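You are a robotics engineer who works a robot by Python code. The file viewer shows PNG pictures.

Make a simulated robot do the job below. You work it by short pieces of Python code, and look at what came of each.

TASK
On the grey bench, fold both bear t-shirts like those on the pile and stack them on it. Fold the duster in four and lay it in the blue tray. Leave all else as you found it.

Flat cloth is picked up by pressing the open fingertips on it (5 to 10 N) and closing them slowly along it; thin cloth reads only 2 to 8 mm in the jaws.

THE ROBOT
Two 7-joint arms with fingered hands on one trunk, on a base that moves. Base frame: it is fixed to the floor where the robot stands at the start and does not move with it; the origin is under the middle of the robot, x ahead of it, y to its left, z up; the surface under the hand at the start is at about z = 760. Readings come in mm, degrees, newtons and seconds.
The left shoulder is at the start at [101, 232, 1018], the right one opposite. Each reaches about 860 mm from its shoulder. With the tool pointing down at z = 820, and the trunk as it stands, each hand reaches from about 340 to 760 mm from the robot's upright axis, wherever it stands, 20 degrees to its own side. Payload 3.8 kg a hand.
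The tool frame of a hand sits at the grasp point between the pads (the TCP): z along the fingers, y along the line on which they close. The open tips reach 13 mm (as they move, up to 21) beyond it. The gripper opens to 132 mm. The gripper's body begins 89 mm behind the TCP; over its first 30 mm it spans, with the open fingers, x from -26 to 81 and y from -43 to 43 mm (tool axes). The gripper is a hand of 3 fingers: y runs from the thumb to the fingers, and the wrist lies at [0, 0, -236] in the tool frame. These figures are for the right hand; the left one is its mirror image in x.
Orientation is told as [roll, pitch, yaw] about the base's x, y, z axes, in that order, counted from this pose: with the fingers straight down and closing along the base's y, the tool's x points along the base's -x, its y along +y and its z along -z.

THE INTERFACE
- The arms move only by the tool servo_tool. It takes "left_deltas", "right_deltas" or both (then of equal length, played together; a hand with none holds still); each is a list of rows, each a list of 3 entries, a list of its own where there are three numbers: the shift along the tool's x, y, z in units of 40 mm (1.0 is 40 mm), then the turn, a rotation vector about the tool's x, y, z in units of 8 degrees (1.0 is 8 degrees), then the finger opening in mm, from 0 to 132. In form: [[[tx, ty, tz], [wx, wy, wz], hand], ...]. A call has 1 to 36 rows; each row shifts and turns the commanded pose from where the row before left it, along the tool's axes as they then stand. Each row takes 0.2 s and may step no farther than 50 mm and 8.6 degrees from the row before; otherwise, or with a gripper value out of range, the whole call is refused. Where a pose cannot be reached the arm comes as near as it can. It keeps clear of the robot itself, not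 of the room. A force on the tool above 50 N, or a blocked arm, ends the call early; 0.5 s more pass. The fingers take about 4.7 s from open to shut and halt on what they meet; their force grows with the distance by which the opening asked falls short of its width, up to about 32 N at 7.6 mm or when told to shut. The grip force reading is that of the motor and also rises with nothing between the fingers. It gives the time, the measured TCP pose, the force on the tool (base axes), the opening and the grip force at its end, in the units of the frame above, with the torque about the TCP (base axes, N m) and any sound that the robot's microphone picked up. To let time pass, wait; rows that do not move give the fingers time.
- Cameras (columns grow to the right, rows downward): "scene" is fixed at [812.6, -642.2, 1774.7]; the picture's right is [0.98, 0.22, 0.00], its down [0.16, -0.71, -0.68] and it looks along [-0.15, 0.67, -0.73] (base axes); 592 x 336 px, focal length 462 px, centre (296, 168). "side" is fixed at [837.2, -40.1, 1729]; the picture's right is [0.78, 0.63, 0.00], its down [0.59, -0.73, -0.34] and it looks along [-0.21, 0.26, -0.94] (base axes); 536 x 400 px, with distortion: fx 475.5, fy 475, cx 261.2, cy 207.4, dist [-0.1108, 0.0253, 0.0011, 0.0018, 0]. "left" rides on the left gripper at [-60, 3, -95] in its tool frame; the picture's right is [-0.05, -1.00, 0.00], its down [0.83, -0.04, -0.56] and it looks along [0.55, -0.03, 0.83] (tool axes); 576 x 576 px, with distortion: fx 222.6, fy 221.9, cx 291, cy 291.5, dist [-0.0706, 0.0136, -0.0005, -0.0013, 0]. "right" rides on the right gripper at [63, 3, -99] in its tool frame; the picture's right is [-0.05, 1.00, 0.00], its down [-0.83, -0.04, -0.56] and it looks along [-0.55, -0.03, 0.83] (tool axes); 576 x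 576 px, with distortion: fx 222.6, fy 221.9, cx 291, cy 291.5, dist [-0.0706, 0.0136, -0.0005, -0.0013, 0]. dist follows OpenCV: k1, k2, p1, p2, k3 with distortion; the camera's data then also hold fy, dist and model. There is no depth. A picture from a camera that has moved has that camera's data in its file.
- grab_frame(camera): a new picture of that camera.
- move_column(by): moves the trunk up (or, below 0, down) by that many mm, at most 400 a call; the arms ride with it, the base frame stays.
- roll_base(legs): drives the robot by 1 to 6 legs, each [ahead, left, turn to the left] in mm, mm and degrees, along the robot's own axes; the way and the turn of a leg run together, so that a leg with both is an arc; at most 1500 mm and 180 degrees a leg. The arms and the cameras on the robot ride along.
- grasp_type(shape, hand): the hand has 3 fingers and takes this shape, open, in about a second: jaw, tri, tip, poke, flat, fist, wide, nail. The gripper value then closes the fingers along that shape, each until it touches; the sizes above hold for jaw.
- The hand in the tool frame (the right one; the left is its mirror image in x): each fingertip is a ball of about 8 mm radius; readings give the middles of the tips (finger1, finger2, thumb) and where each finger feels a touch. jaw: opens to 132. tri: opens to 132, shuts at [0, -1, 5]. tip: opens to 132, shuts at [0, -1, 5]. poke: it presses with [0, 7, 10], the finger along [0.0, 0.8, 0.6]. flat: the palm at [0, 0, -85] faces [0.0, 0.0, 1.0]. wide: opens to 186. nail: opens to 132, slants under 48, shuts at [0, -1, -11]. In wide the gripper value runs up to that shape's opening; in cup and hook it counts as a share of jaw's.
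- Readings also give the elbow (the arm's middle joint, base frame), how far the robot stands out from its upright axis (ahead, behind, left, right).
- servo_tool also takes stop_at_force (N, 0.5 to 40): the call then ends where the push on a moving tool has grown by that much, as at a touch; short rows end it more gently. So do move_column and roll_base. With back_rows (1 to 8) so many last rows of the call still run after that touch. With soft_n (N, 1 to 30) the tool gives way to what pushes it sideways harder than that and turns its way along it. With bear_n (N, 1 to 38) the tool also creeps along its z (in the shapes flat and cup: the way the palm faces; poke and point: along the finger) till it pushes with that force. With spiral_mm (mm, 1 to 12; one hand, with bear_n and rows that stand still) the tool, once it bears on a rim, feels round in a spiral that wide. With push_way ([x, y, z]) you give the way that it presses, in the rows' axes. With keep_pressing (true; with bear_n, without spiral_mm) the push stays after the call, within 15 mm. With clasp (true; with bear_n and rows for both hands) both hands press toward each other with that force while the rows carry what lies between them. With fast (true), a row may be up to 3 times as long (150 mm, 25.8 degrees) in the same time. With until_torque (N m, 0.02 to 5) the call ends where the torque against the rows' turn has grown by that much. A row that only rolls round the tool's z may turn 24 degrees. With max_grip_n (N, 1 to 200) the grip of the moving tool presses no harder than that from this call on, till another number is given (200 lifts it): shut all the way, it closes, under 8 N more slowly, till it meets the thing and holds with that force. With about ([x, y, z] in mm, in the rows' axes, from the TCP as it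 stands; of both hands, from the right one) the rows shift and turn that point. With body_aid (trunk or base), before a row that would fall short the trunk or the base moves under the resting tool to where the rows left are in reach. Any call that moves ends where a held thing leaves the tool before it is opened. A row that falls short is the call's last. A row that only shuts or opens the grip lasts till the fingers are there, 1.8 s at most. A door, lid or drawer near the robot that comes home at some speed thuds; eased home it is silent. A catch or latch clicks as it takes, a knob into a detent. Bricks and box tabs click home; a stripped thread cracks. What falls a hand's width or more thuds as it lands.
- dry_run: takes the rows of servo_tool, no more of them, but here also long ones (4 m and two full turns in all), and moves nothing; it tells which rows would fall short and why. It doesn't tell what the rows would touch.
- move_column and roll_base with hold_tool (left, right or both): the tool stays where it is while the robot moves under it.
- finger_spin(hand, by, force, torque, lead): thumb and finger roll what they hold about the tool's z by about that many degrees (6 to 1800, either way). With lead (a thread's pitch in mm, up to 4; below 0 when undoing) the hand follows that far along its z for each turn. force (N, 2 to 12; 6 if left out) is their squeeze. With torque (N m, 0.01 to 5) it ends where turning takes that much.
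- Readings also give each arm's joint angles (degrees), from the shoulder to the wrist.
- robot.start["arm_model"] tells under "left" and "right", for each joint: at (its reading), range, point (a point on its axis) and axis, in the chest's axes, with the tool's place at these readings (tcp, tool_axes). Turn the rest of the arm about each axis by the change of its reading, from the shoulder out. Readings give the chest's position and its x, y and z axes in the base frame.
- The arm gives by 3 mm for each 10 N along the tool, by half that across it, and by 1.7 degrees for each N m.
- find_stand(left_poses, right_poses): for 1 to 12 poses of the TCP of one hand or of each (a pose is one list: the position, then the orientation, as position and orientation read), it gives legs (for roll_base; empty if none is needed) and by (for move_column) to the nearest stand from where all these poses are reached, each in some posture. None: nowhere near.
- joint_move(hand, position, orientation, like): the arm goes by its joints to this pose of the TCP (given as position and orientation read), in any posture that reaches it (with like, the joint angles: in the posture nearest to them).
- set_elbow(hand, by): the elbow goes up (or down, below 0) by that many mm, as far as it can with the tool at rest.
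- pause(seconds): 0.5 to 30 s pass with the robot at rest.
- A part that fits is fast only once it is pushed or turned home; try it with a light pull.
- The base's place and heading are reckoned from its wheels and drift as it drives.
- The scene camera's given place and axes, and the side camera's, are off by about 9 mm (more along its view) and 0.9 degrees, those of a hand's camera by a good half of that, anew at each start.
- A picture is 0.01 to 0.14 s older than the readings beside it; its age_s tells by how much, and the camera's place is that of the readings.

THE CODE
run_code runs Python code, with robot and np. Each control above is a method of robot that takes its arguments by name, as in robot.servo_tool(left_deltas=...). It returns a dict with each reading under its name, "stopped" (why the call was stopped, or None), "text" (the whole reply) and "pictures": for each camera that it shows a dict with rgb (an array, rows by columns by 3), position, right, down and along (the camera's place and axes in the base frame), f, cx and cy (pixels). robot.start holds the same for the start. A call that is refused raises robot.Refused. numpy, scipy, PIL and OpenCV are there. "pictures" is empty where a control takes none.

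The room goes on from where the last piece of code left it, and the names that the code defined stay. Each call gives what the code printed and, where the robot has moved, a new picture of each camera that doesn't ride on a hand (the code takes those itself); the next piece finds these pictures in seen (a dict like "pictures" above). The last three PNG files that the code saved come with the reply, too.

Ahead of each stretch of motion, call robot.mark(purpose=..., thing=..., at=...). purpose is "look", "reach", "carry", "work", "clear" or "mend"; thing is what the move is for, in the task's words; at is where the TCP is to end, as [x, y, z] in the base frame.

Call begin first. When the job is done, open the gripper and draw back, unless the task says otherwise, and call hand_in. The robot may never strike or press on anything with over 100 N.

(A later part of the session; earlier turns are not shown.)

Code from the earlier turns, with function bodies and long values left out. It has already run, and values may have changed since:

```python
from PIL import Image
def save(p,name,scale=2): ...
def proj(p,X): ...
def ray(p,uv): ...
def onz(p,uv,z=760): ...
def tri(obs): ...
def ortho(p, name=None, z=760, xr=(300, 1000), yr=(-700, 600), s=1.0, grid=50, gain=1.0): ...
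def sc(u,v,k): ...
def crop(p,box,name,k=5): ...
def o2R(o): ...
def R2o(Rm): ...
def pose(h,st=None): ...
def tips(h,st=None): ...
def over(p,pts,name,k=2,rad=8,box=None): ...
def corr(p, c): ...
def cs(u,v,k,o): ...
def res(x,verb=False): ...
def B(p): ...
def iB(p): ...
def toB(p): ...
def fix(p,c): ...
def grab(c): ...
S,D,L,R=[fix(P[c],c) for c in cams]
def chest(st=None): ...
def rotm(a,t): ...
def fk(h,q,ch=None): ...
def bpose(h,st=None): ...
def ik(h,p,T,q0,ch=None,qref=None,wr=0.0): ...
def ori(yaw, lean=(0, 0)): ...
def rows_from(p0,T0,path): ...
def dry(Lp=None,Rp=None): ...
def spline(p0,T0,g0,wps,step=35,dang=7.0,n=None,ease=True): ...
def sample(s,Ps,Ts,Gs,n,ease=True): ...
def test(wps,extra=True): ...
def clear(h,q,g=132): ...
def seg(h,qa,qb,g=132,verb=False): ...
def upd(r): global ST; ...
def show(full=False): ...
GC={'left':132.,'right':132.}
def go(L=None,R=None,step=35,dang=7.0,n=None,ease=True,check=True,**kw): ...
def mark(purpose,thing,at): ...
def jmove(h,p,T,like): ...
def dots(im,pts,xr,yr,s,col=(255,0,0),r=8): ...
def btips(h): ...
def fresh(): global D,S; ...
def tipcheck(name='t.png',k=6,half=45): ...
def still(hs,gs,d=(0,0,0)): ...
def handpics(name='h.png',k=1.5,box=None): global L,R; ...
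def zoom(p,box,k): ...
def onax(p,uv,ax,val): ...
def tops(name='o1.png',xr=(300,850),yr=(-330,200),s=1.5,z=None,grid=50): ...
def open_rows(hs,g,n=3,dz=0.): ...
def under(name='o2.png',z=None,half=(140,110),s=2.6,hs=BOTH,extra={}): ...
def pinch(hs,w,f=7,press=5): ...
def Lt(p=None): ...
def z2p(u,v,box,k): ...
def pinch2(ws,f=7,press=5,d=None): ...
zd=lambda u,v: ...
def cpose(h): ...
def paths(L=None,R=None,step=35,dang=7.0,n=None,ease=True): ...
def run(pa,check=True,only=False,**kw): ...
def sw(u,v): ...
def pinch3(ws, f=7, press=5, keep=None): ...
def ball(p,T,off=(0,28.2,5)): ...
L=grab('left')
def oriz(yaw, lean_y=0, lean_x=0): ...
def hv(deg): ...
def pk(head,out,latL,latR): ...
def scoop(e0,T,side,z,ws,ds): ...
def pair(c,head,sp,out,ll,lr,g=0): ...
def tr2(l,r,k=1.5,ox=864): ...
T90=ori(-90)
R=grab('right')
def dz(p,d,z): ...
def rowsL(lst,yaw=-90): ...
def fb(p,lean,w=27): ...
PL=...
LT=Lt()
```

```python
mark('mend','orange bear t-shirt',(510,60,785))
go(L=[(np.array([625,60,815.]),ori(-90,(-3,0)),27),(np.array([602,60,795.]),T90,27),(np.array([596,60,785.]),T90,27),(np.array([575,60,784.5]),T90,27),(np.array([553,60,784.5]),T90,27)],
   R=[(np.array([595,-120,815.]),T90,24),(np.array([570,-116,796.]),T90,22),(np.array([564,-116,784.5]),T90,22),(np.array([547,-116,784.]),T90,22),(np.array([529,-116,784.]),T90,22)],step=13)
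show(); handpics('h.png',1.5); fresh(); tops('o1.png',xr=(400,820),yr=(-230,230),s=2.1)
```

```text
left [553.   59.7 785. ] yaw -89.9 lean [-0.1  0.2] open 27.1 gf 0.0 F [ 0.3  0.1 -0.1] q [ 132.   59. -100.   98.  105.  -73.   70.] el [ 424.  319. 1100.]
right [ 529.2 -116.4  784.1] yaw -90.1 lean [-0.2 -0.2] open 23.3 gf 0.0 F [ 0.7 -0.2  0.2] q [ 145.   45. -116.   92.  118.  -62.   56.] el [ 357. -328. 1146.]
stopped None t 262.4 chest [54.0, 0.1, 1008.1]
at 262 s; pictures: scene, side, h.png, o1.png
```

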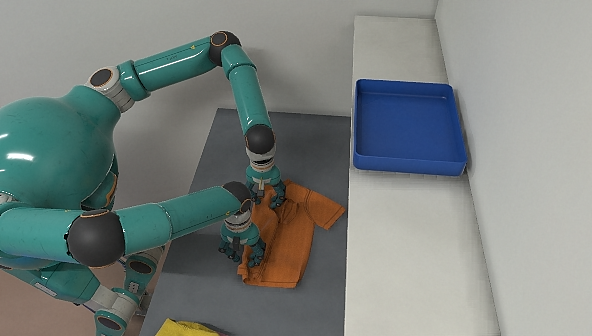

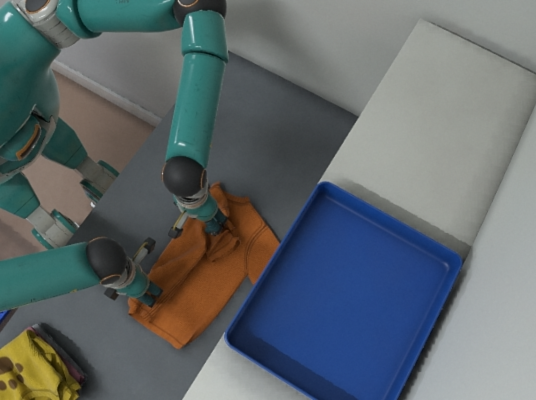

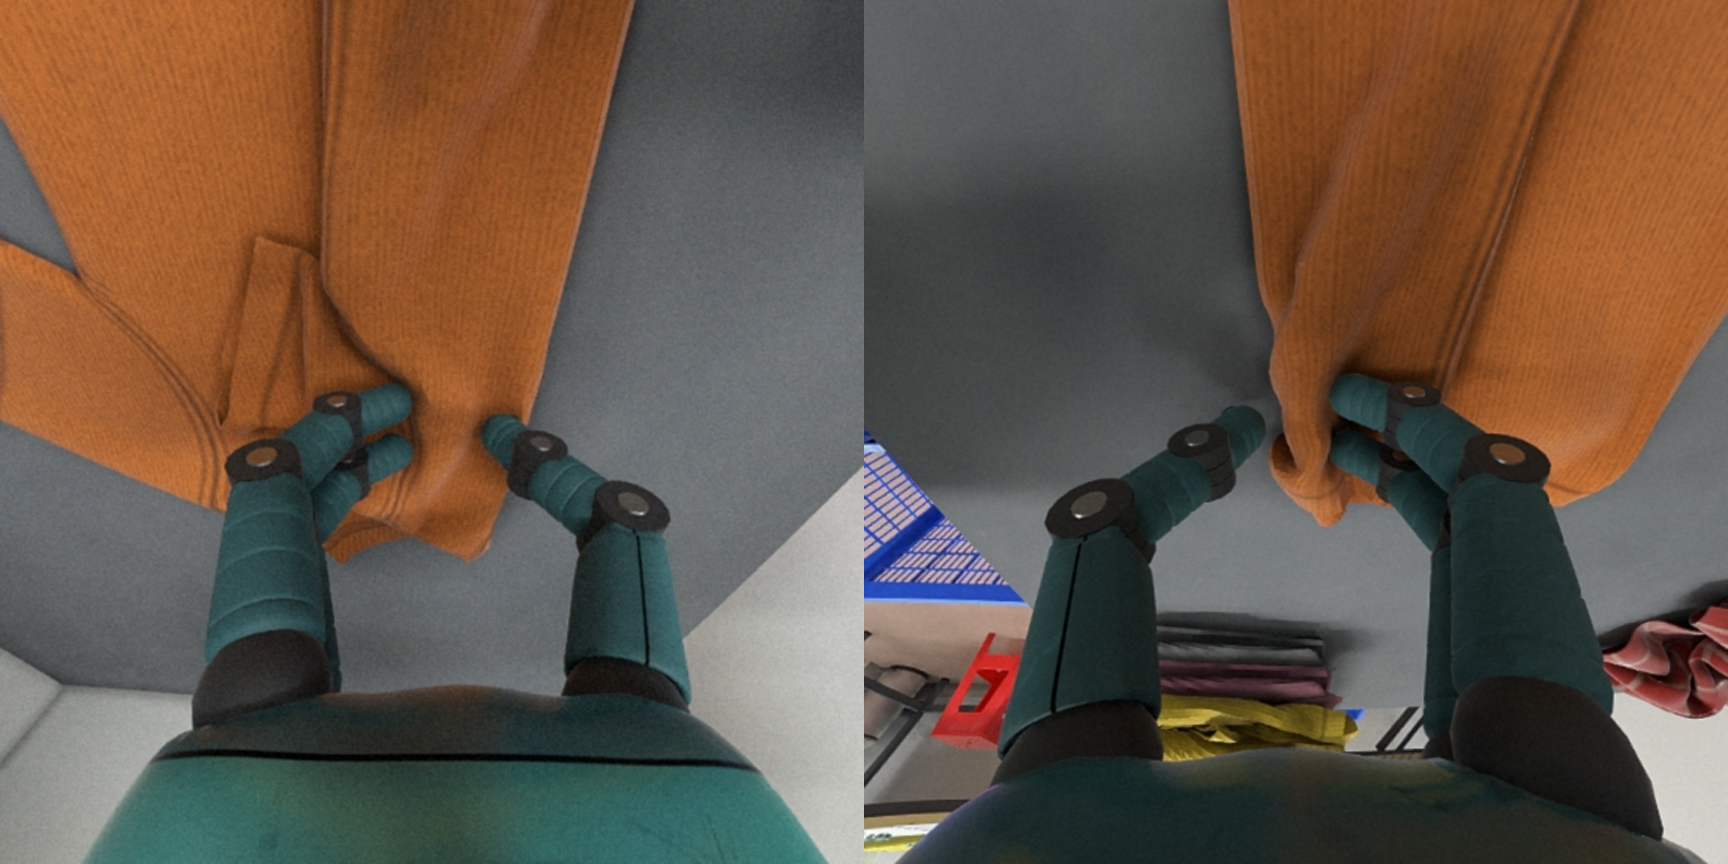

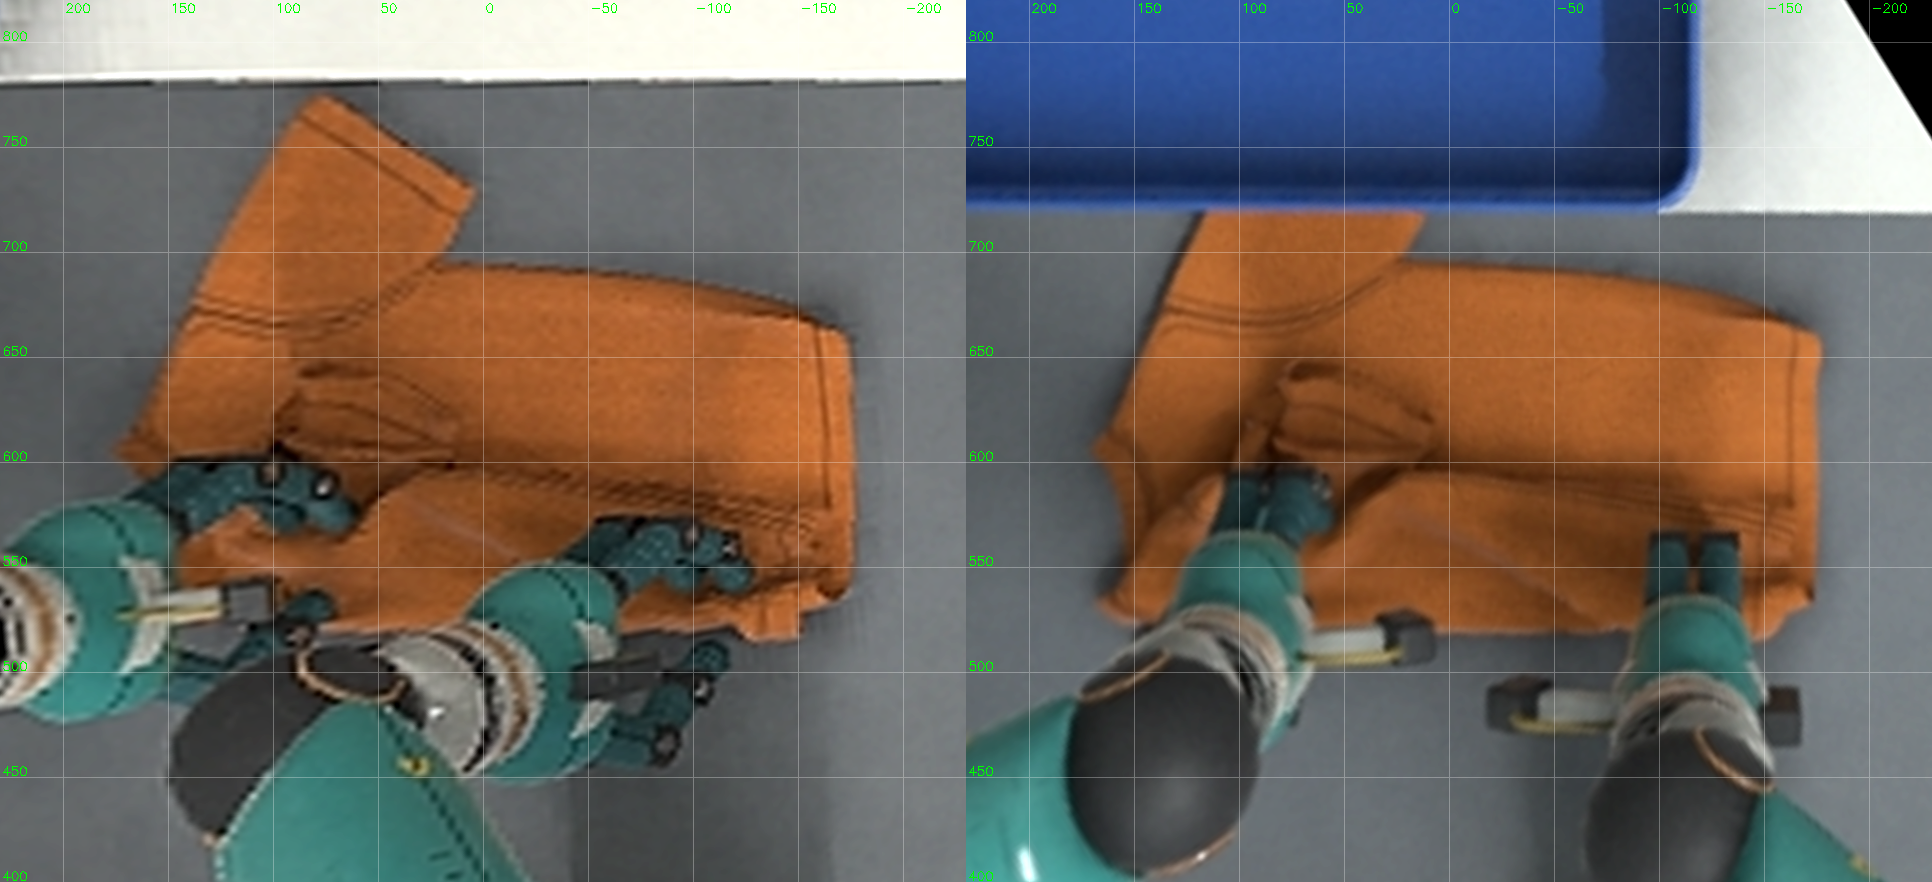

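```python
go(L=[(np.array([530,61,784.]),T90,27),(np.array([505,62,784.]),T90,27)],
   R=[(np.array([510,-117,783.]),T90,22),(np.array([490,-118,782.5]),T90,22)],step=11)
show(); handpics('h.png',1.5); fresh(); tops('o1.png',xr=(400,820),yr=(-230,230),s=2.1)
```

```text
left [504.8  62.  782.9] yaw -89.9 lean [-0.   0.2] open 27.2 gf 0.0 F [0.1 0.1 0.3] q [ 133.   62. -100.  109.  102.  -72.   78.] el [ 417.  334. 1107.]
right [ 489.7 -117.7  782.3] yaw -90.0 lean [ 0.3 -0.1] open 23.3 gf 0.0 F [0.7 0.1 0.5] q [ 147.   47. -118.  102.  116.  -59.   62.] el [ 348. -338. 1161.]
stopped None t 263.9 chest [53.6, -0.0, 1009.6]
at 264 s; pictures: scene, side, h.png, o1.png
```

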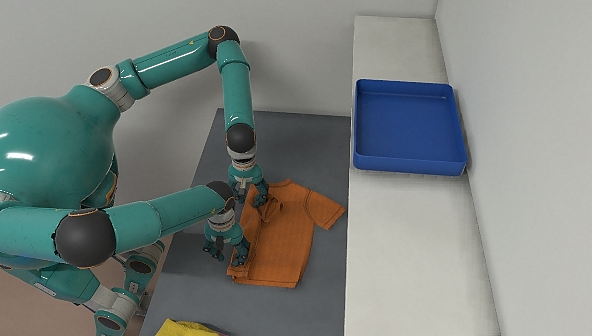

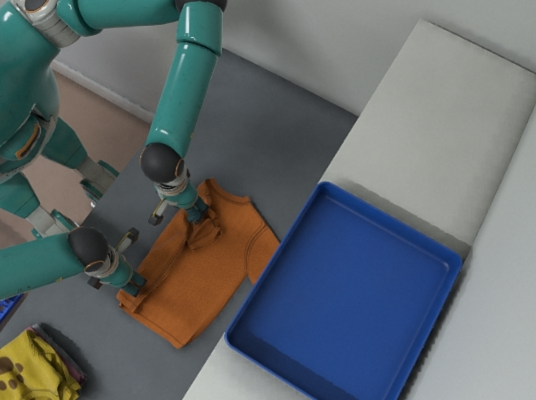

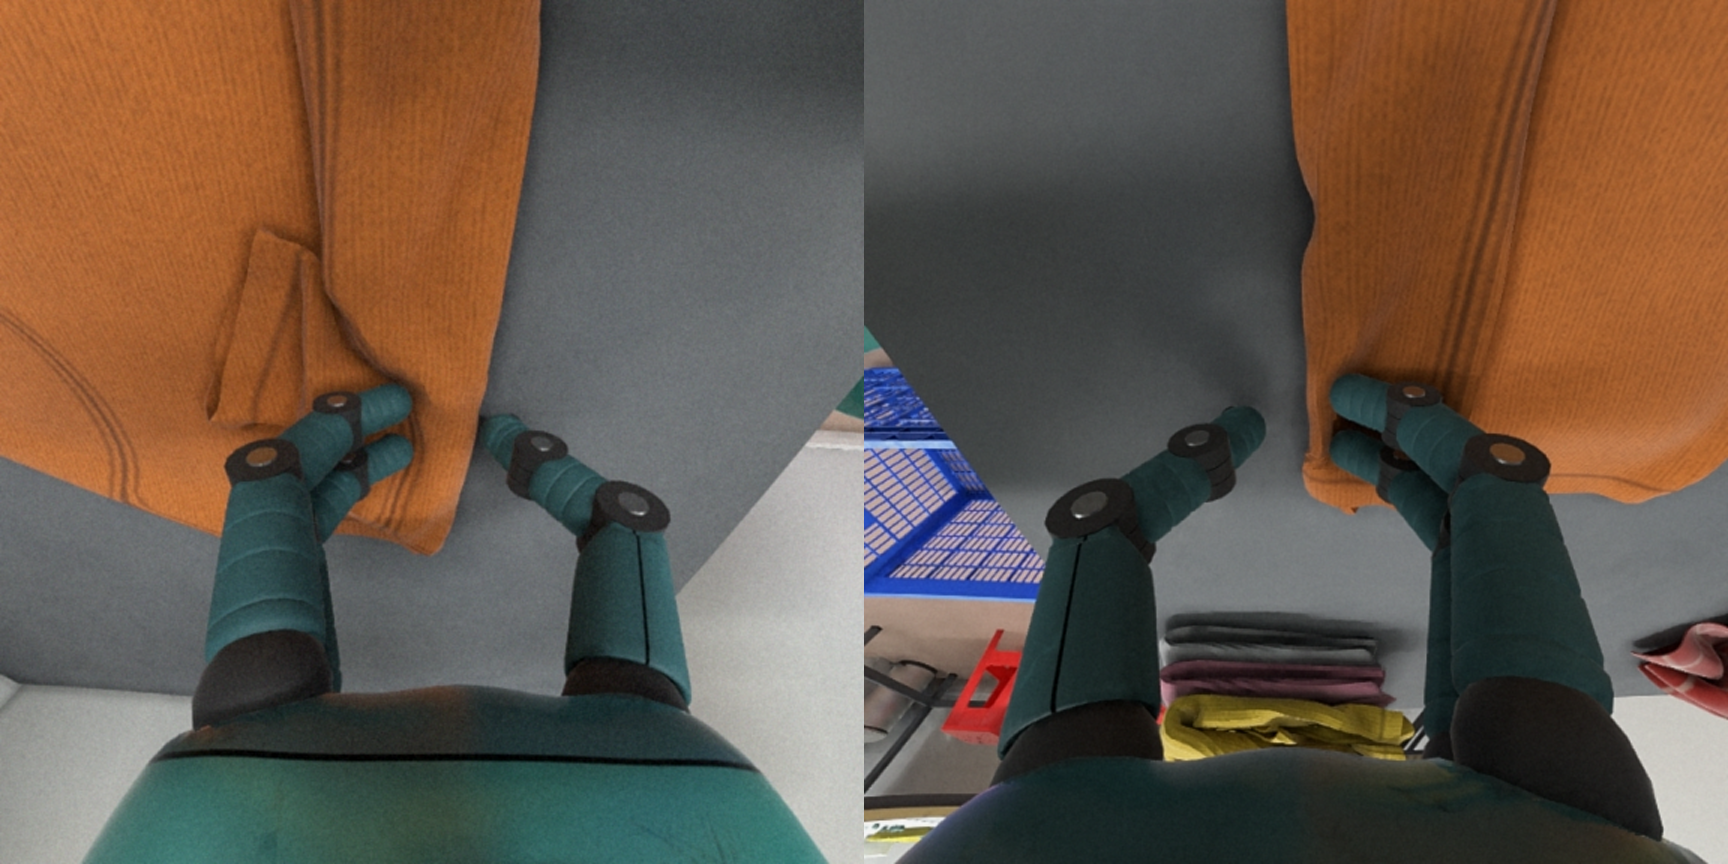

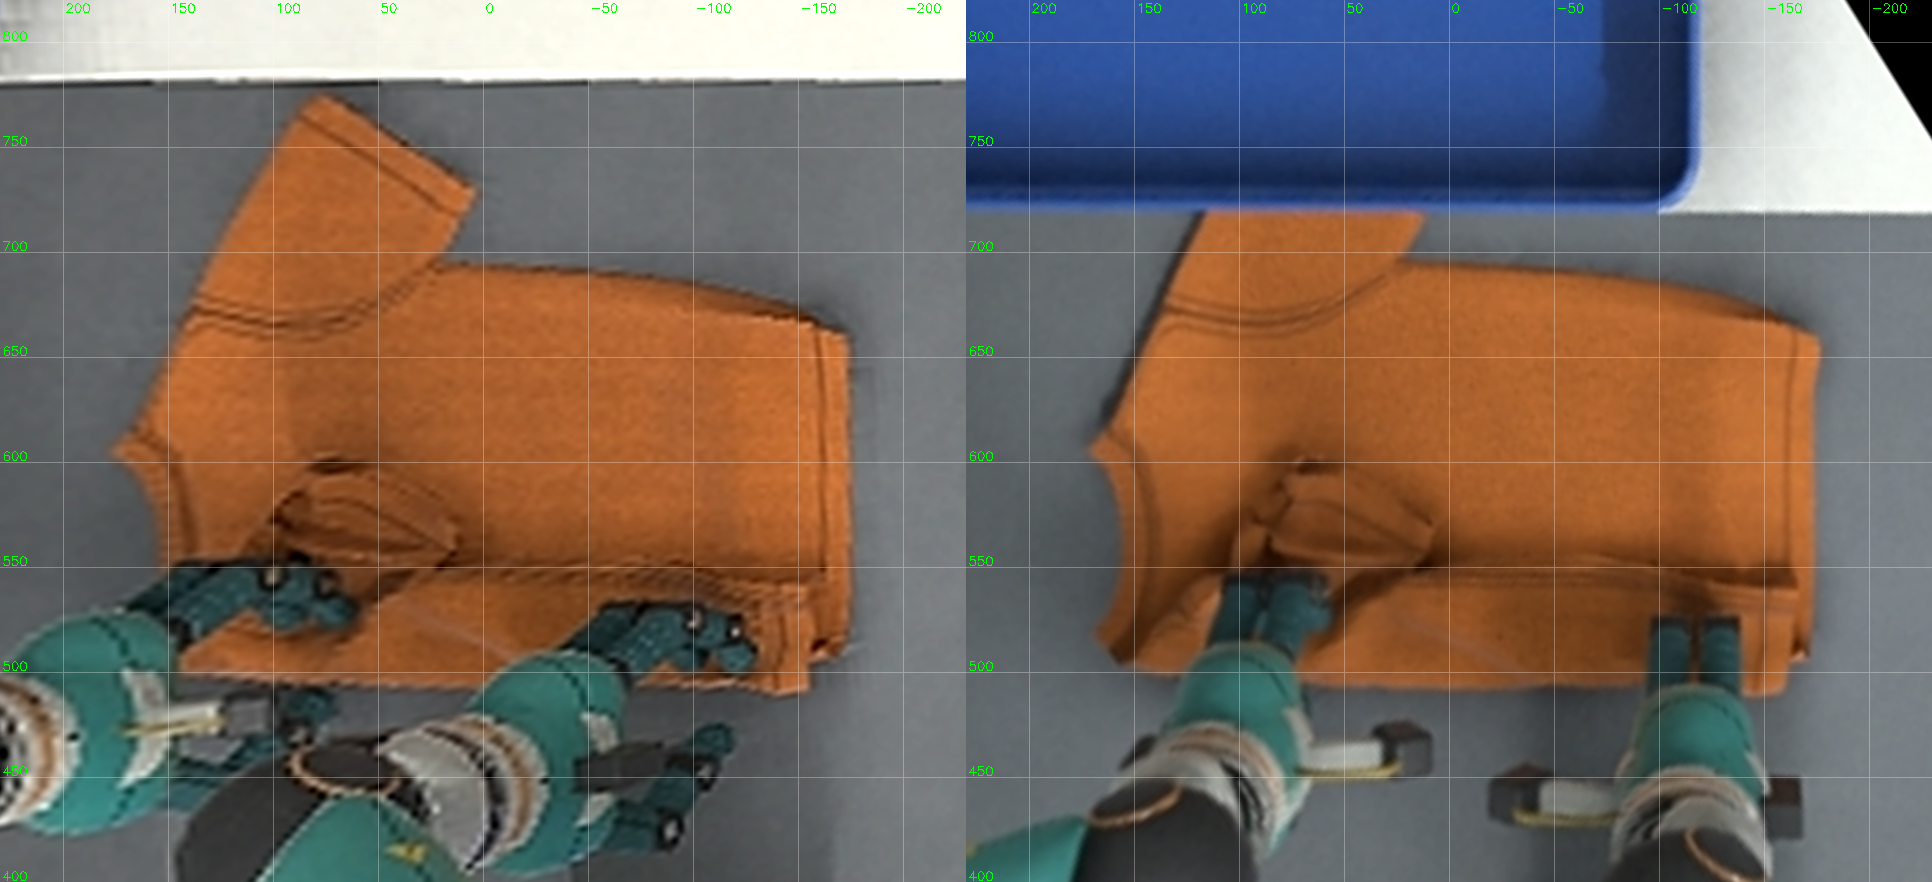

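```python
mark('reach','orange bear t-shirt',(739,57,790))
Tf=ori(-121,(-4.5,1))
go(L=[(np.array([498,62,786.]),T90,27),(np.array([505,62,820.]),T90,27),(np.array([640,60,840.]),ori(-108,(-4,0)),27),(np.array([732,58,818.]),Tf,27),(np.array([738,57,802.]),Tf,27)],
   R=[(np.array([488,-118,787.]),T90,22),(np.array([495,-119,820.]),T90,23),(np.array([585,-121,835.]),T90,25),(np.array([650,-122,820.]),T90,26),(np.array([655,-122,806.]),T90,26)],step=32)
show(); handpics('h.png',1.5); fresh(); tops('o1.png',xr=(400,820),yr=(-230,230),s=2.1); under('o2.png',z=765,half=(90,90),s=4)
```

```text
left [738.2  56.7 802.4] yaw -121.1 lean [-4.5  1. ] open 27.2 gf 0.0 F [-0.3  0.   0.1] q [126.  34. -92.  32. 105. -83.   0.] el [ 450.  190. 1043.]
right [ 655.2 -121.4  807.2] yaw -90.0 lean [-0.1 -0.2] open 25.7 gf 0.1 F [0.8 0.1 0.3] q [ 136.   29. -112.   45.  125.  -78.   31.] el [ 389. -252. 1086.]
stopped None t 266.8 chest [54.3, -0.0, 1007.5]
at 267 s; pictures: scene, side, h.png, o1.png, o2.png
```

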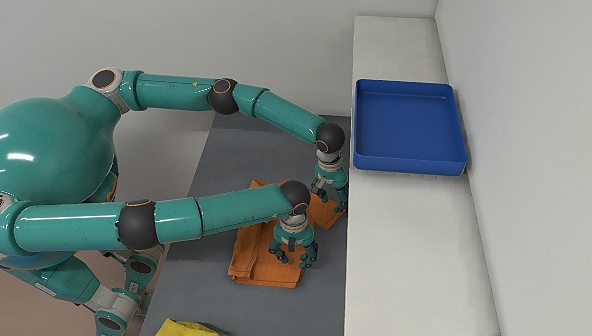

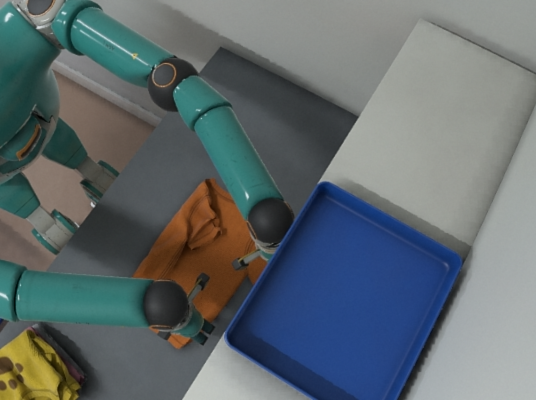

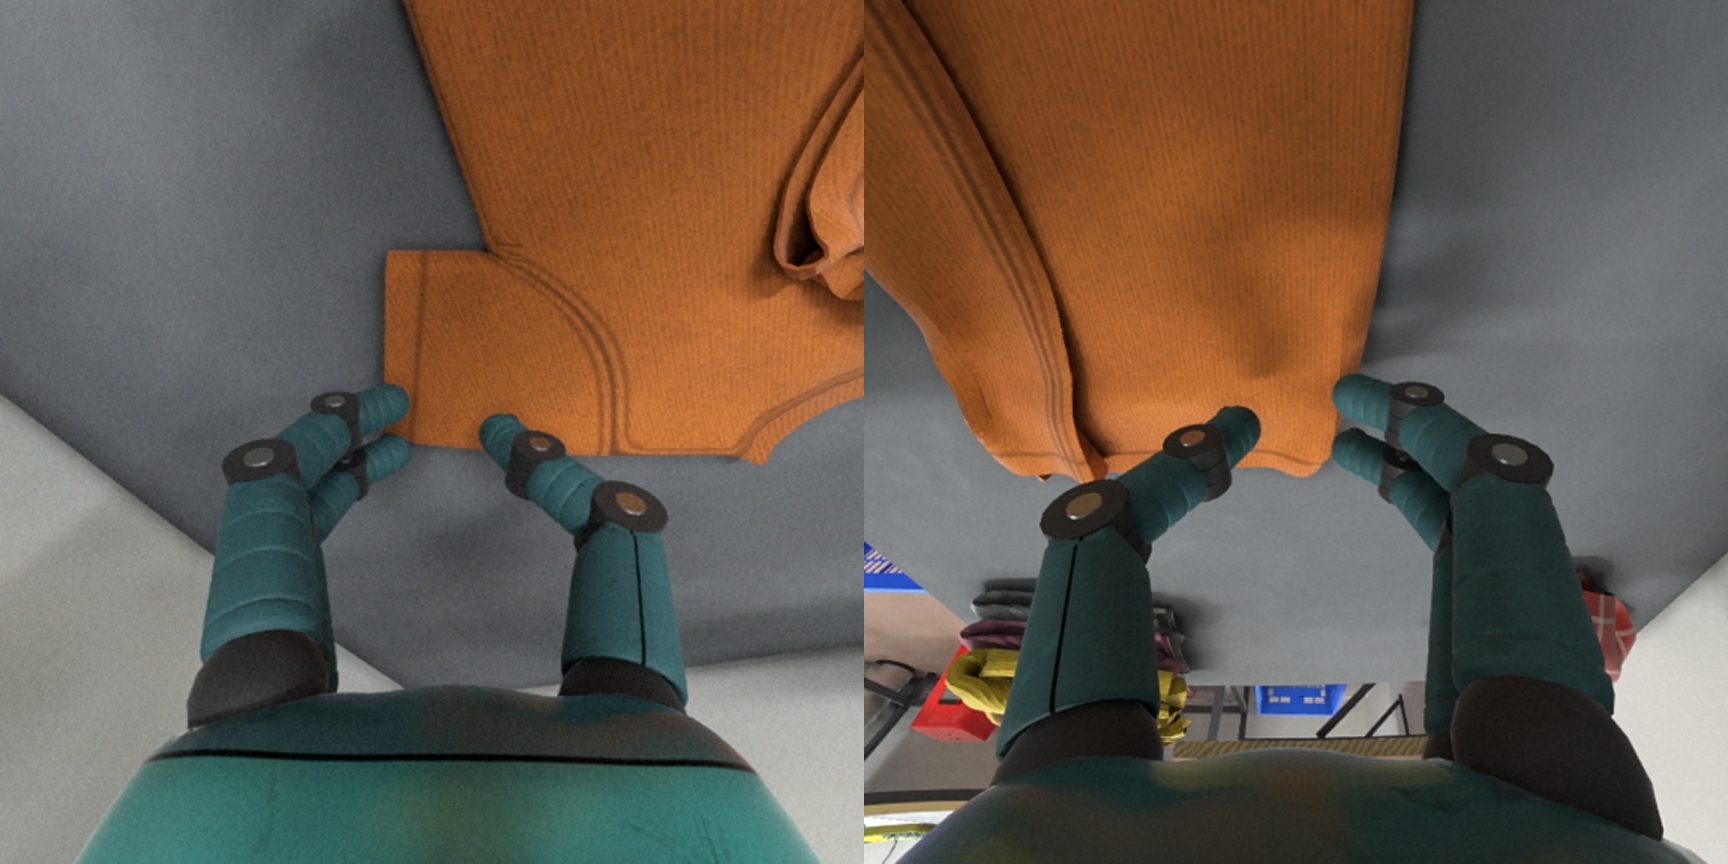

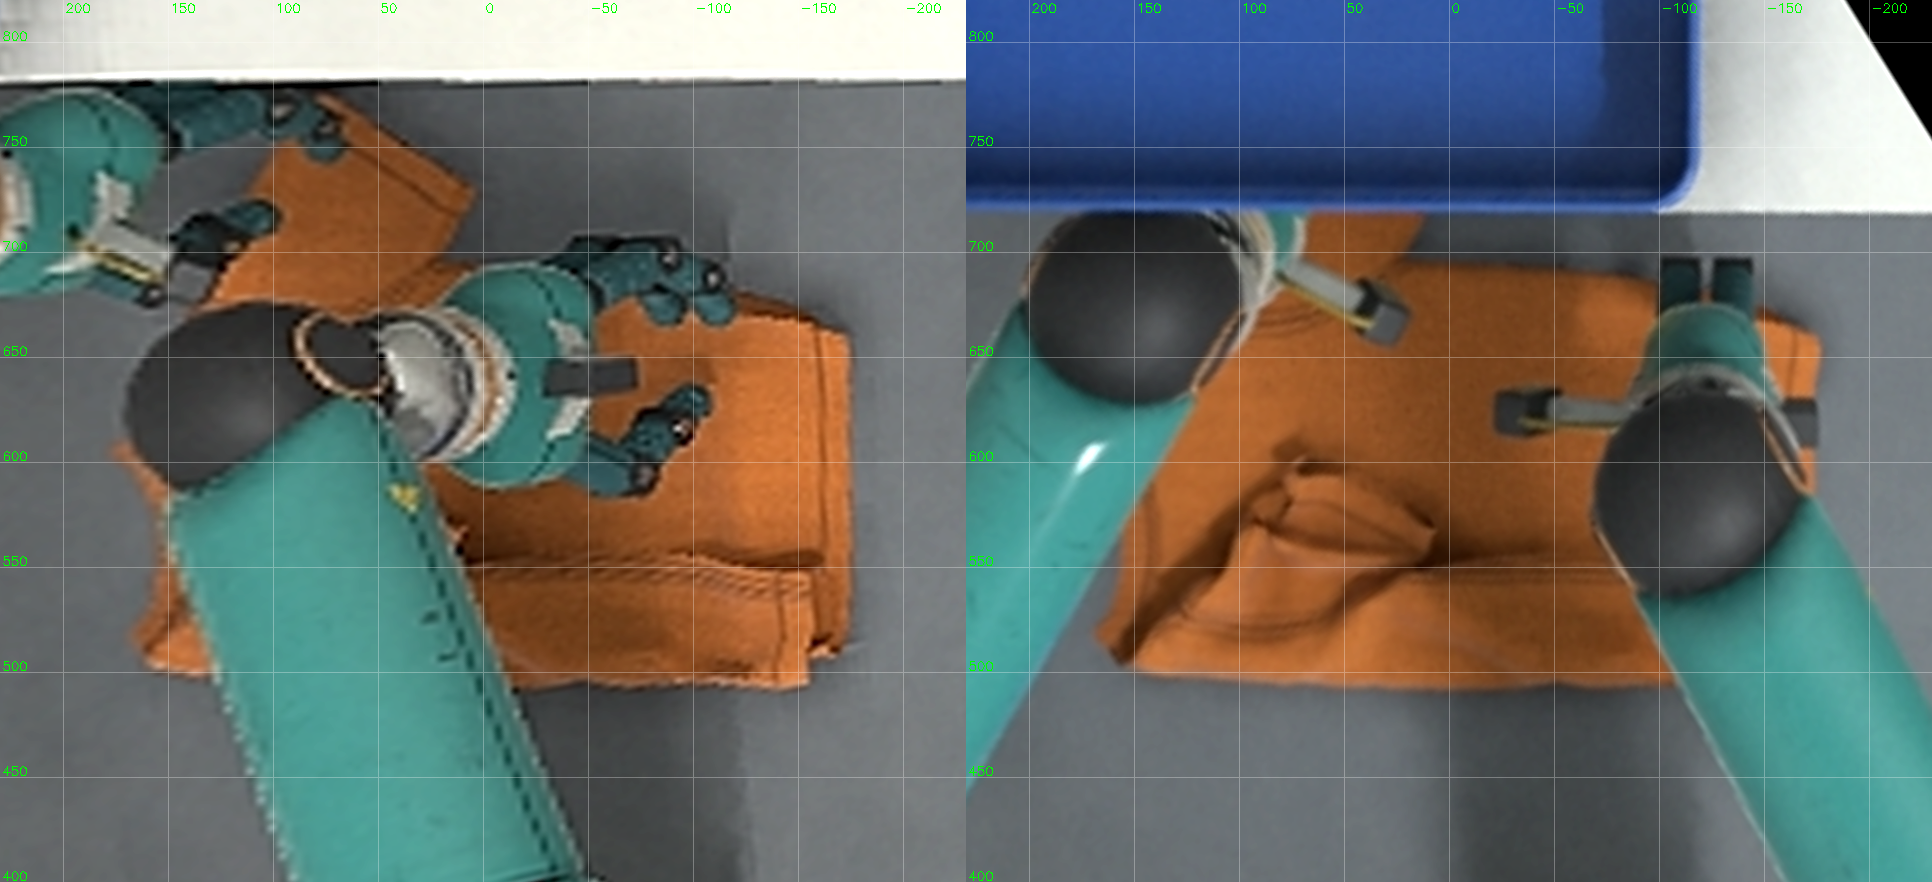

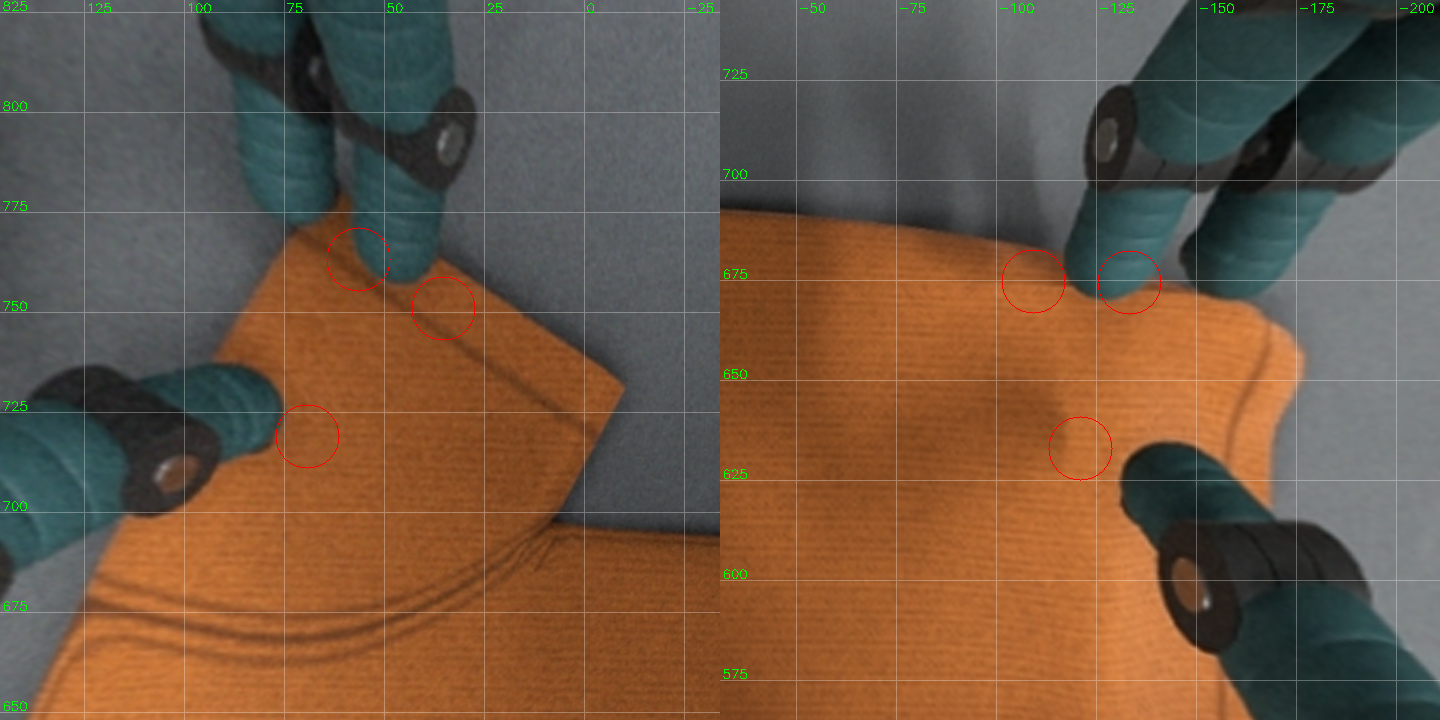

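```python
Tf=ori(-122,(-5,1)); Tr=ori(-102)
go(L=[(np.array([743,54,784.]),Tf,27)],R=[(np.array([662,-119,785.]),Tr,26)],step=12)
pinch3({'left':27,'right':26},f=7,press=5,keep={'left':-hv(-32),'right':-hv(-12)})
show(); handpics('h.png',1.5); fresh()
```

```text
left [735.9  58.2 773.5] yaw -121.9 lean [-5.5  1.3] open 6.5 gf 32.0 F [ 3.7 -1.4  8.1] q [123.  36. -92.  38. 103. -79.   2.] el [ 452.  206. 1031.]
right [ 653.5 -117.4  771.5] yaw -102.0 lean [-0.5  0.1] open 10.1 gf 32.1 F [5.2 0.3 7.8] q [ 133.   28. -112.   47.  124.  -74.   44.] el [ 391. -252. 1069.]
stopped None t 270.5 chest [53.8, -0.1, 1007.6]
at 271 s; pictures: scene, side, h.png
```

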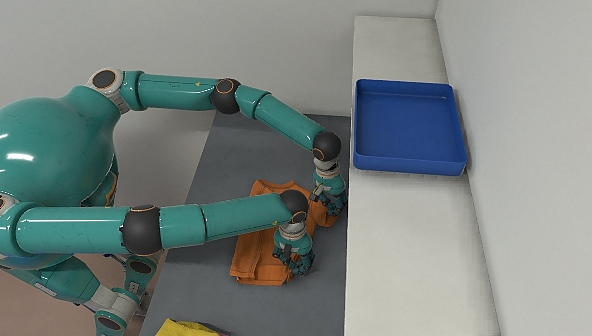

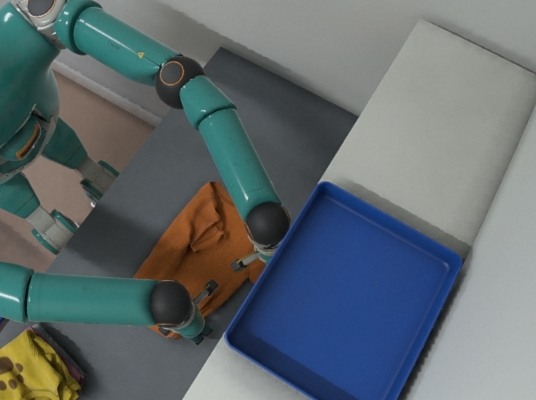

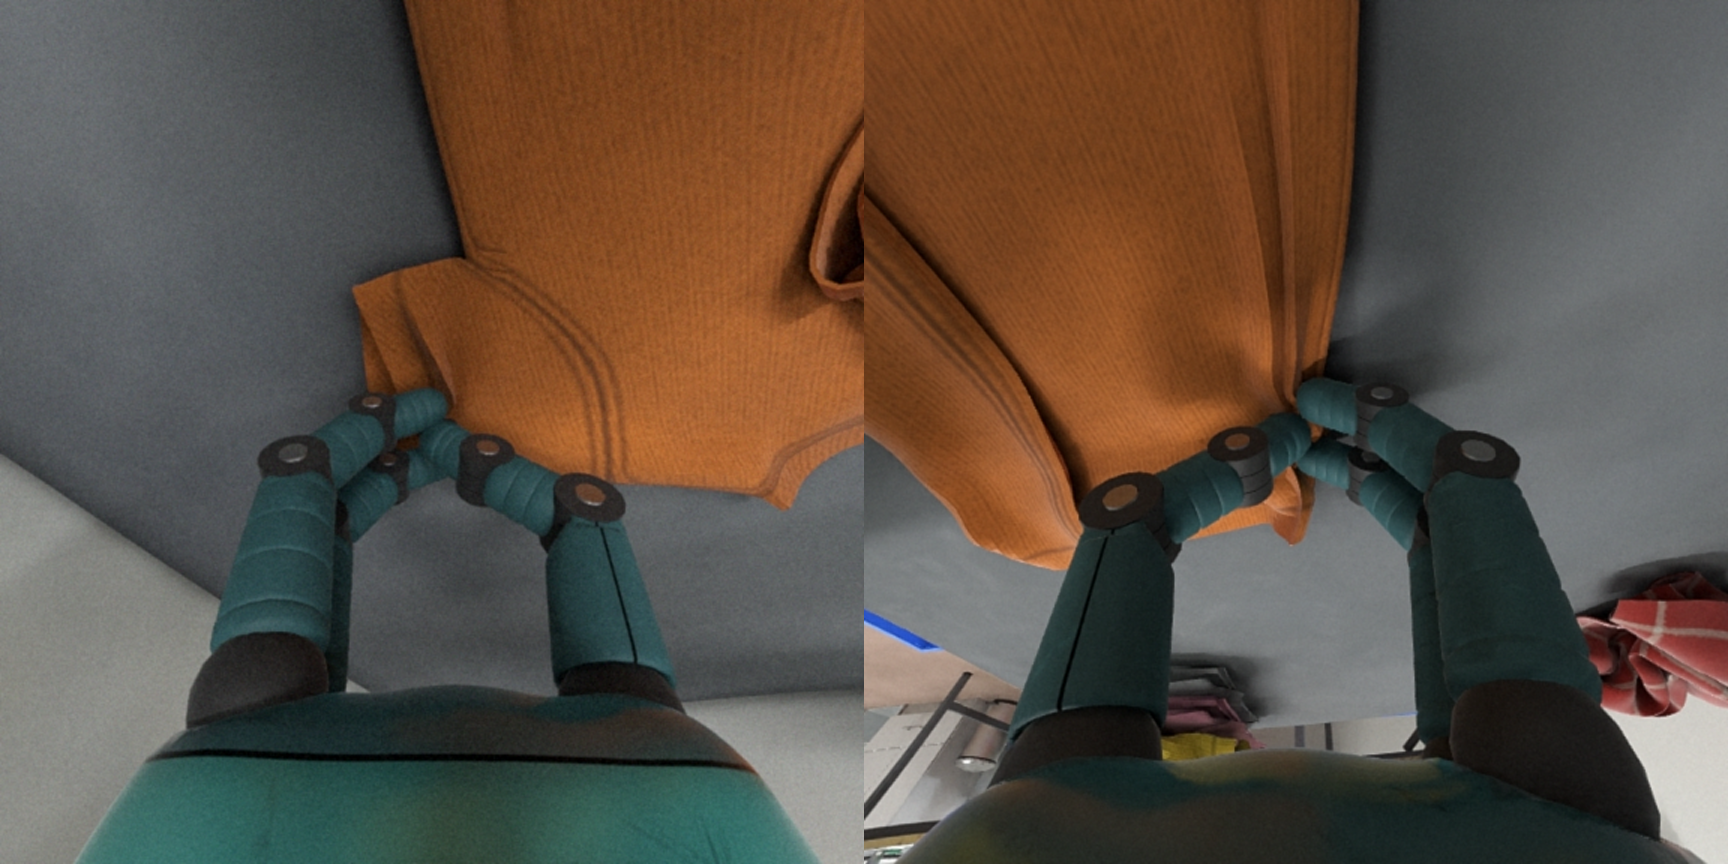

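```python
mark('work','orange bear t-shirt',(562,58,805))
go(L=[(np.array([722,58,808.]),ori(-118,(-8,1)),0),(np.array([686,58,842.]),ori(-106,(-10,0)),0),(np.array([642,58,853.]),ori(-90,(-12,0)),0),(np.array([600,58,843.]),ori(-76,(-16,-3)),0),(np.array([566,58,818.]),ori(-66,(-20,-6)),0)],
   R=[(np.array([651,-117,790.]),ori(-100),0),(np.array([642,-118,802.]),ori(-96,(-4,0)),0),(np.array([629,-119,806.]),ori(-92,(-8,0)),0),(np.array([615,-120,803.]),ori(-88,(-12,0)),0),(np.array([603,-120,796.]),ori(-85,(-16,0)),0)],step=15)
show(); handpics('h.png',1.5); fresh(); tops('o1.png',xr=(400,820),yr=(-230,230),s=2.1)
```

```text
left [702.2  59.  829.7] yaw -111.4 lean [-8.8 -0.1] open 0.0 gf 31.9 F [ 0.1 -0.  -0.1] q [130.  47. -94.  62. 101. -79.  27.] el [ 443.  257. 1082.]
right [ 645.5 -117.1  797.1] yaw -97.4 lean [-2. -0.] open 5.8 gf 32.2 F [ 0.7 -0.4 -0.1] q [ 137.   32. -111.   54.  122.  -74.   44.] el [ 386. -268. 1093.]
stopped stopped in row 6 (left hand): the held thing left the tool; the commanded pose is now the measured one t 272.0 chest [53.9, -0.2, 1007.5]
at 273 s; pictures: scene, side, h.png, o1.png
```

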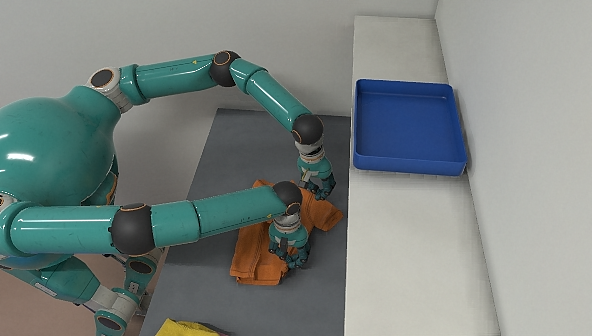

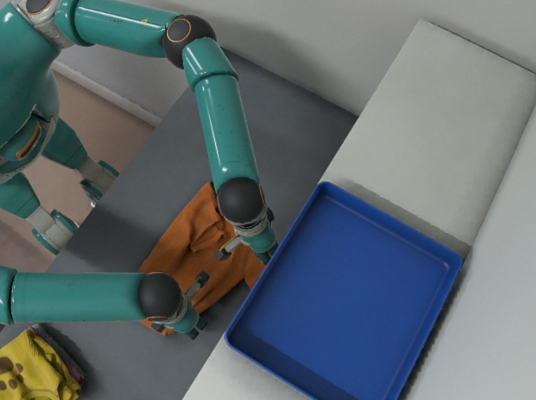

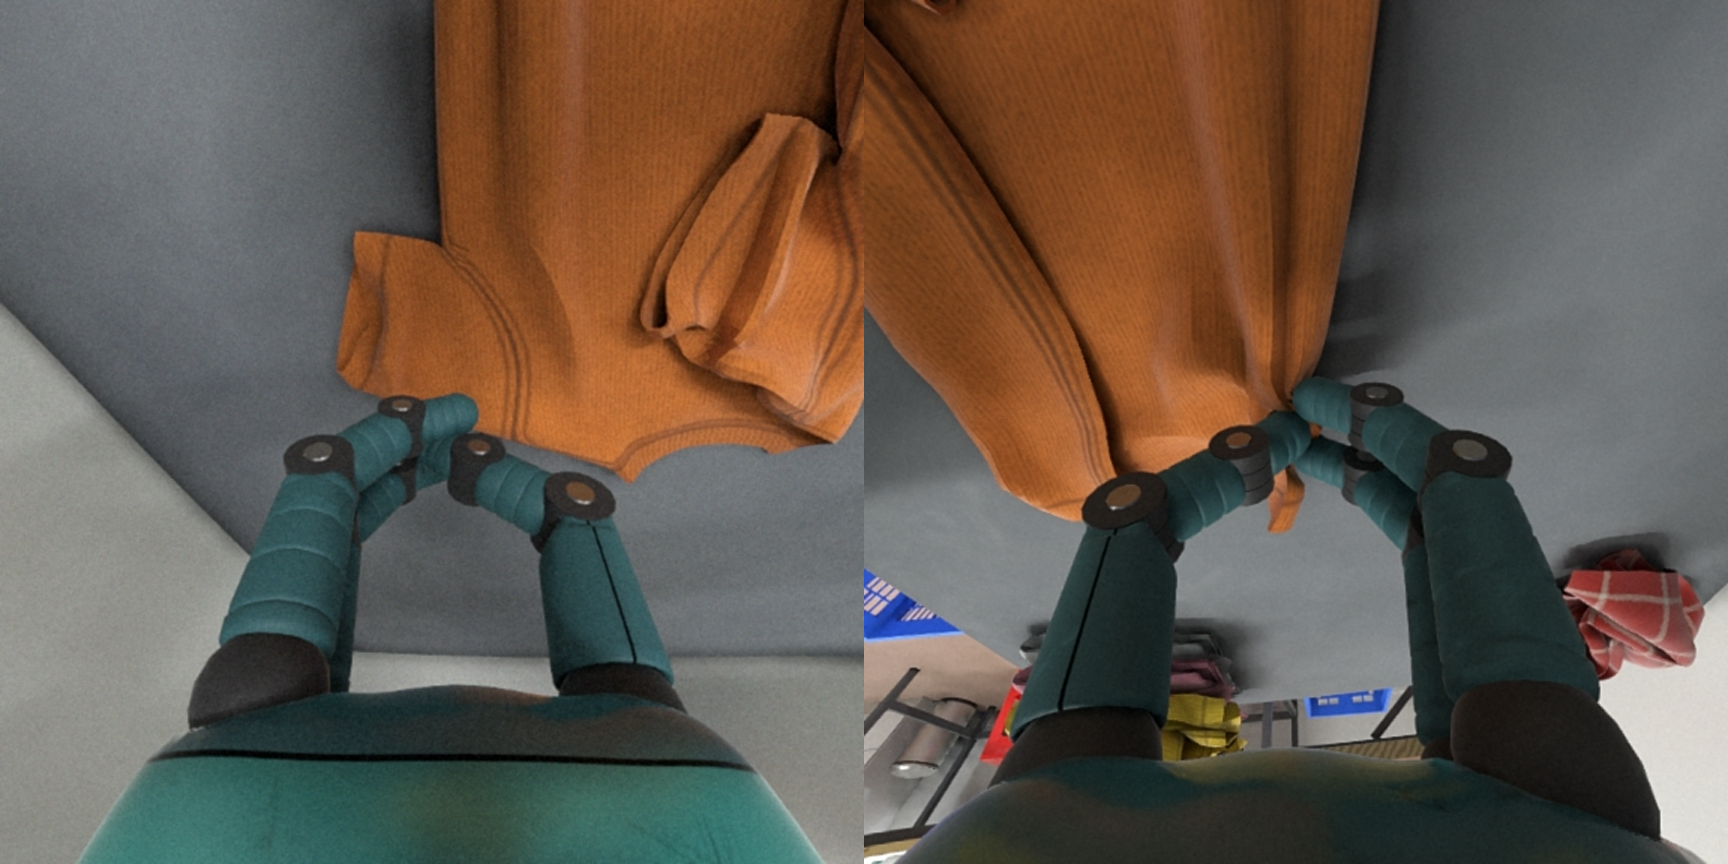

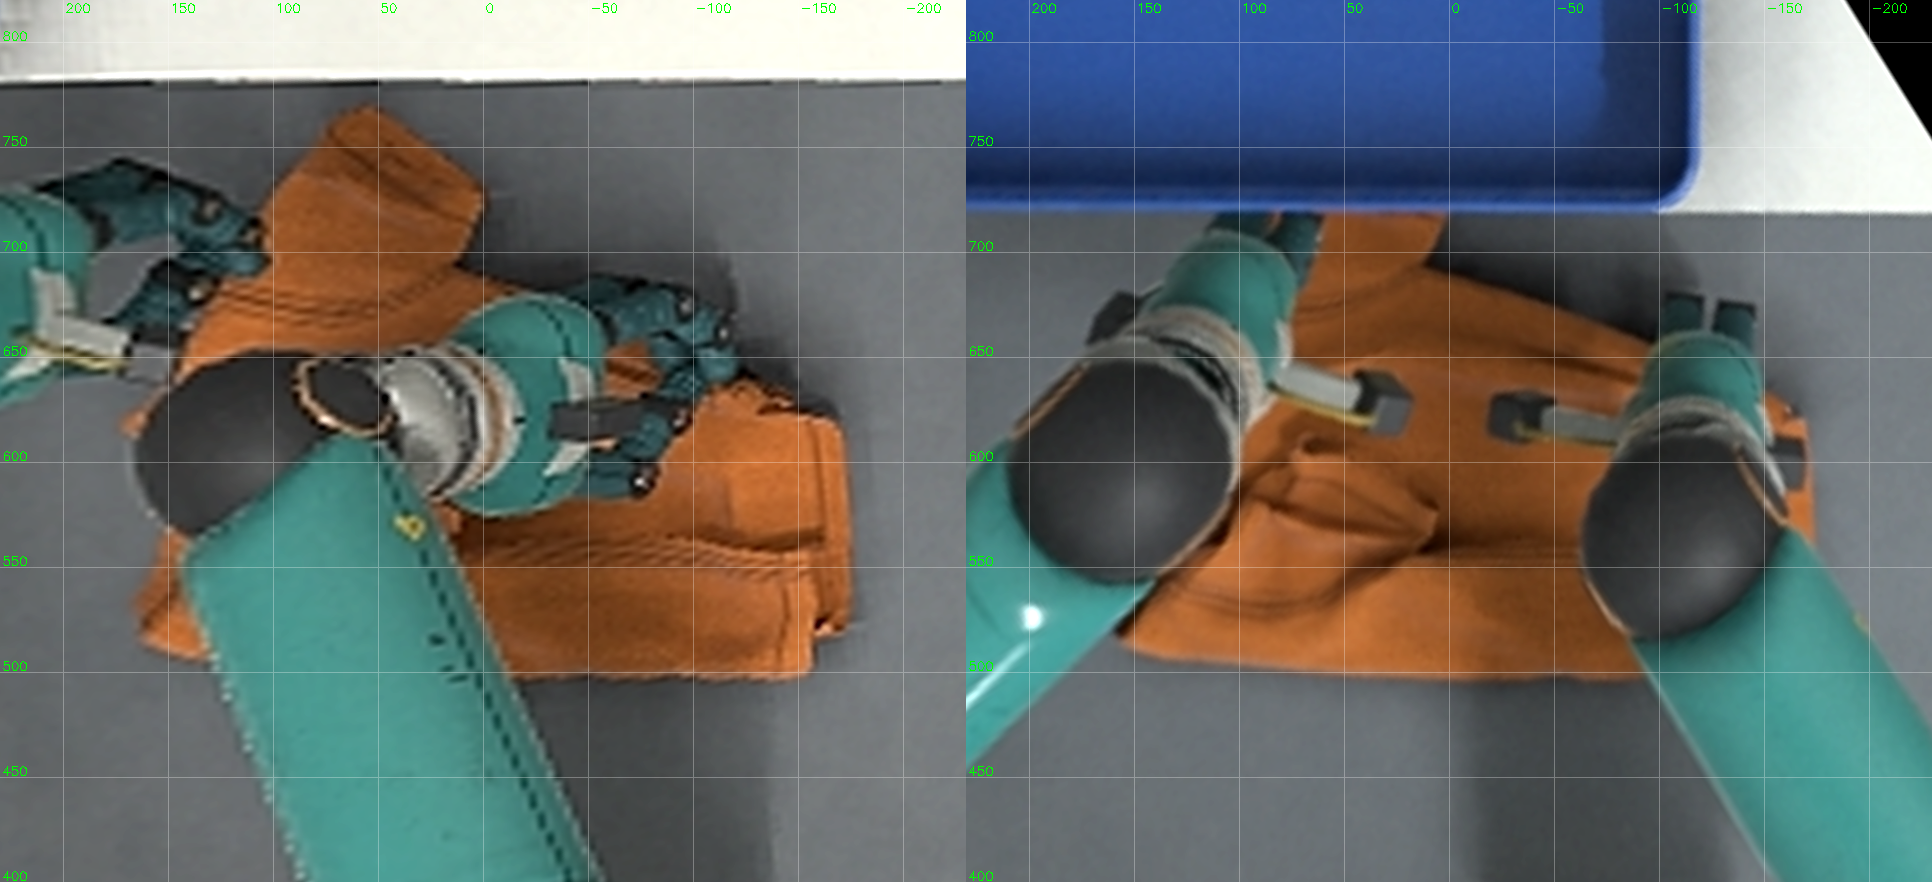

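```python
print(cpose('left')[0],cpose('right')[0],GC)
Image.fromarray(np.hstack([ortho(L,None,z=768,xr=(620,800),yr=(-60,150),s=4.2,grid=25,gain=1.3),zoom(L,(200,120,400,300),4.2)])).save('o2.png')
LT=Lt()
for n,l,s_ in [('low corner',(355,234),(724,0)),('tip',(342,375),(769,55))]:
    uvS=proj(S,np.array([s_[0],s_[1],765.])); print(n,tri([(LT,np.array(l)/1.5),(S,uvS)]))
```

```text
[702.1701202   58.97060537 829.7       ] [ 645.50748757 -117.09732489  797.1       ] {'left': 0.0, 'right': 0.0}
low corner (array([726.04146126,  -6.89211627, 776.65152557]), [array([ 2.5, -3. ]), array([ 0.8, -0.4])])
tip (array([769.66987286,  53.70579949, 768.84338164]), [array([ 0.6, -1.7]), array([ 0.3, -0.5])])
at 273 s; pictures: o2.png
```

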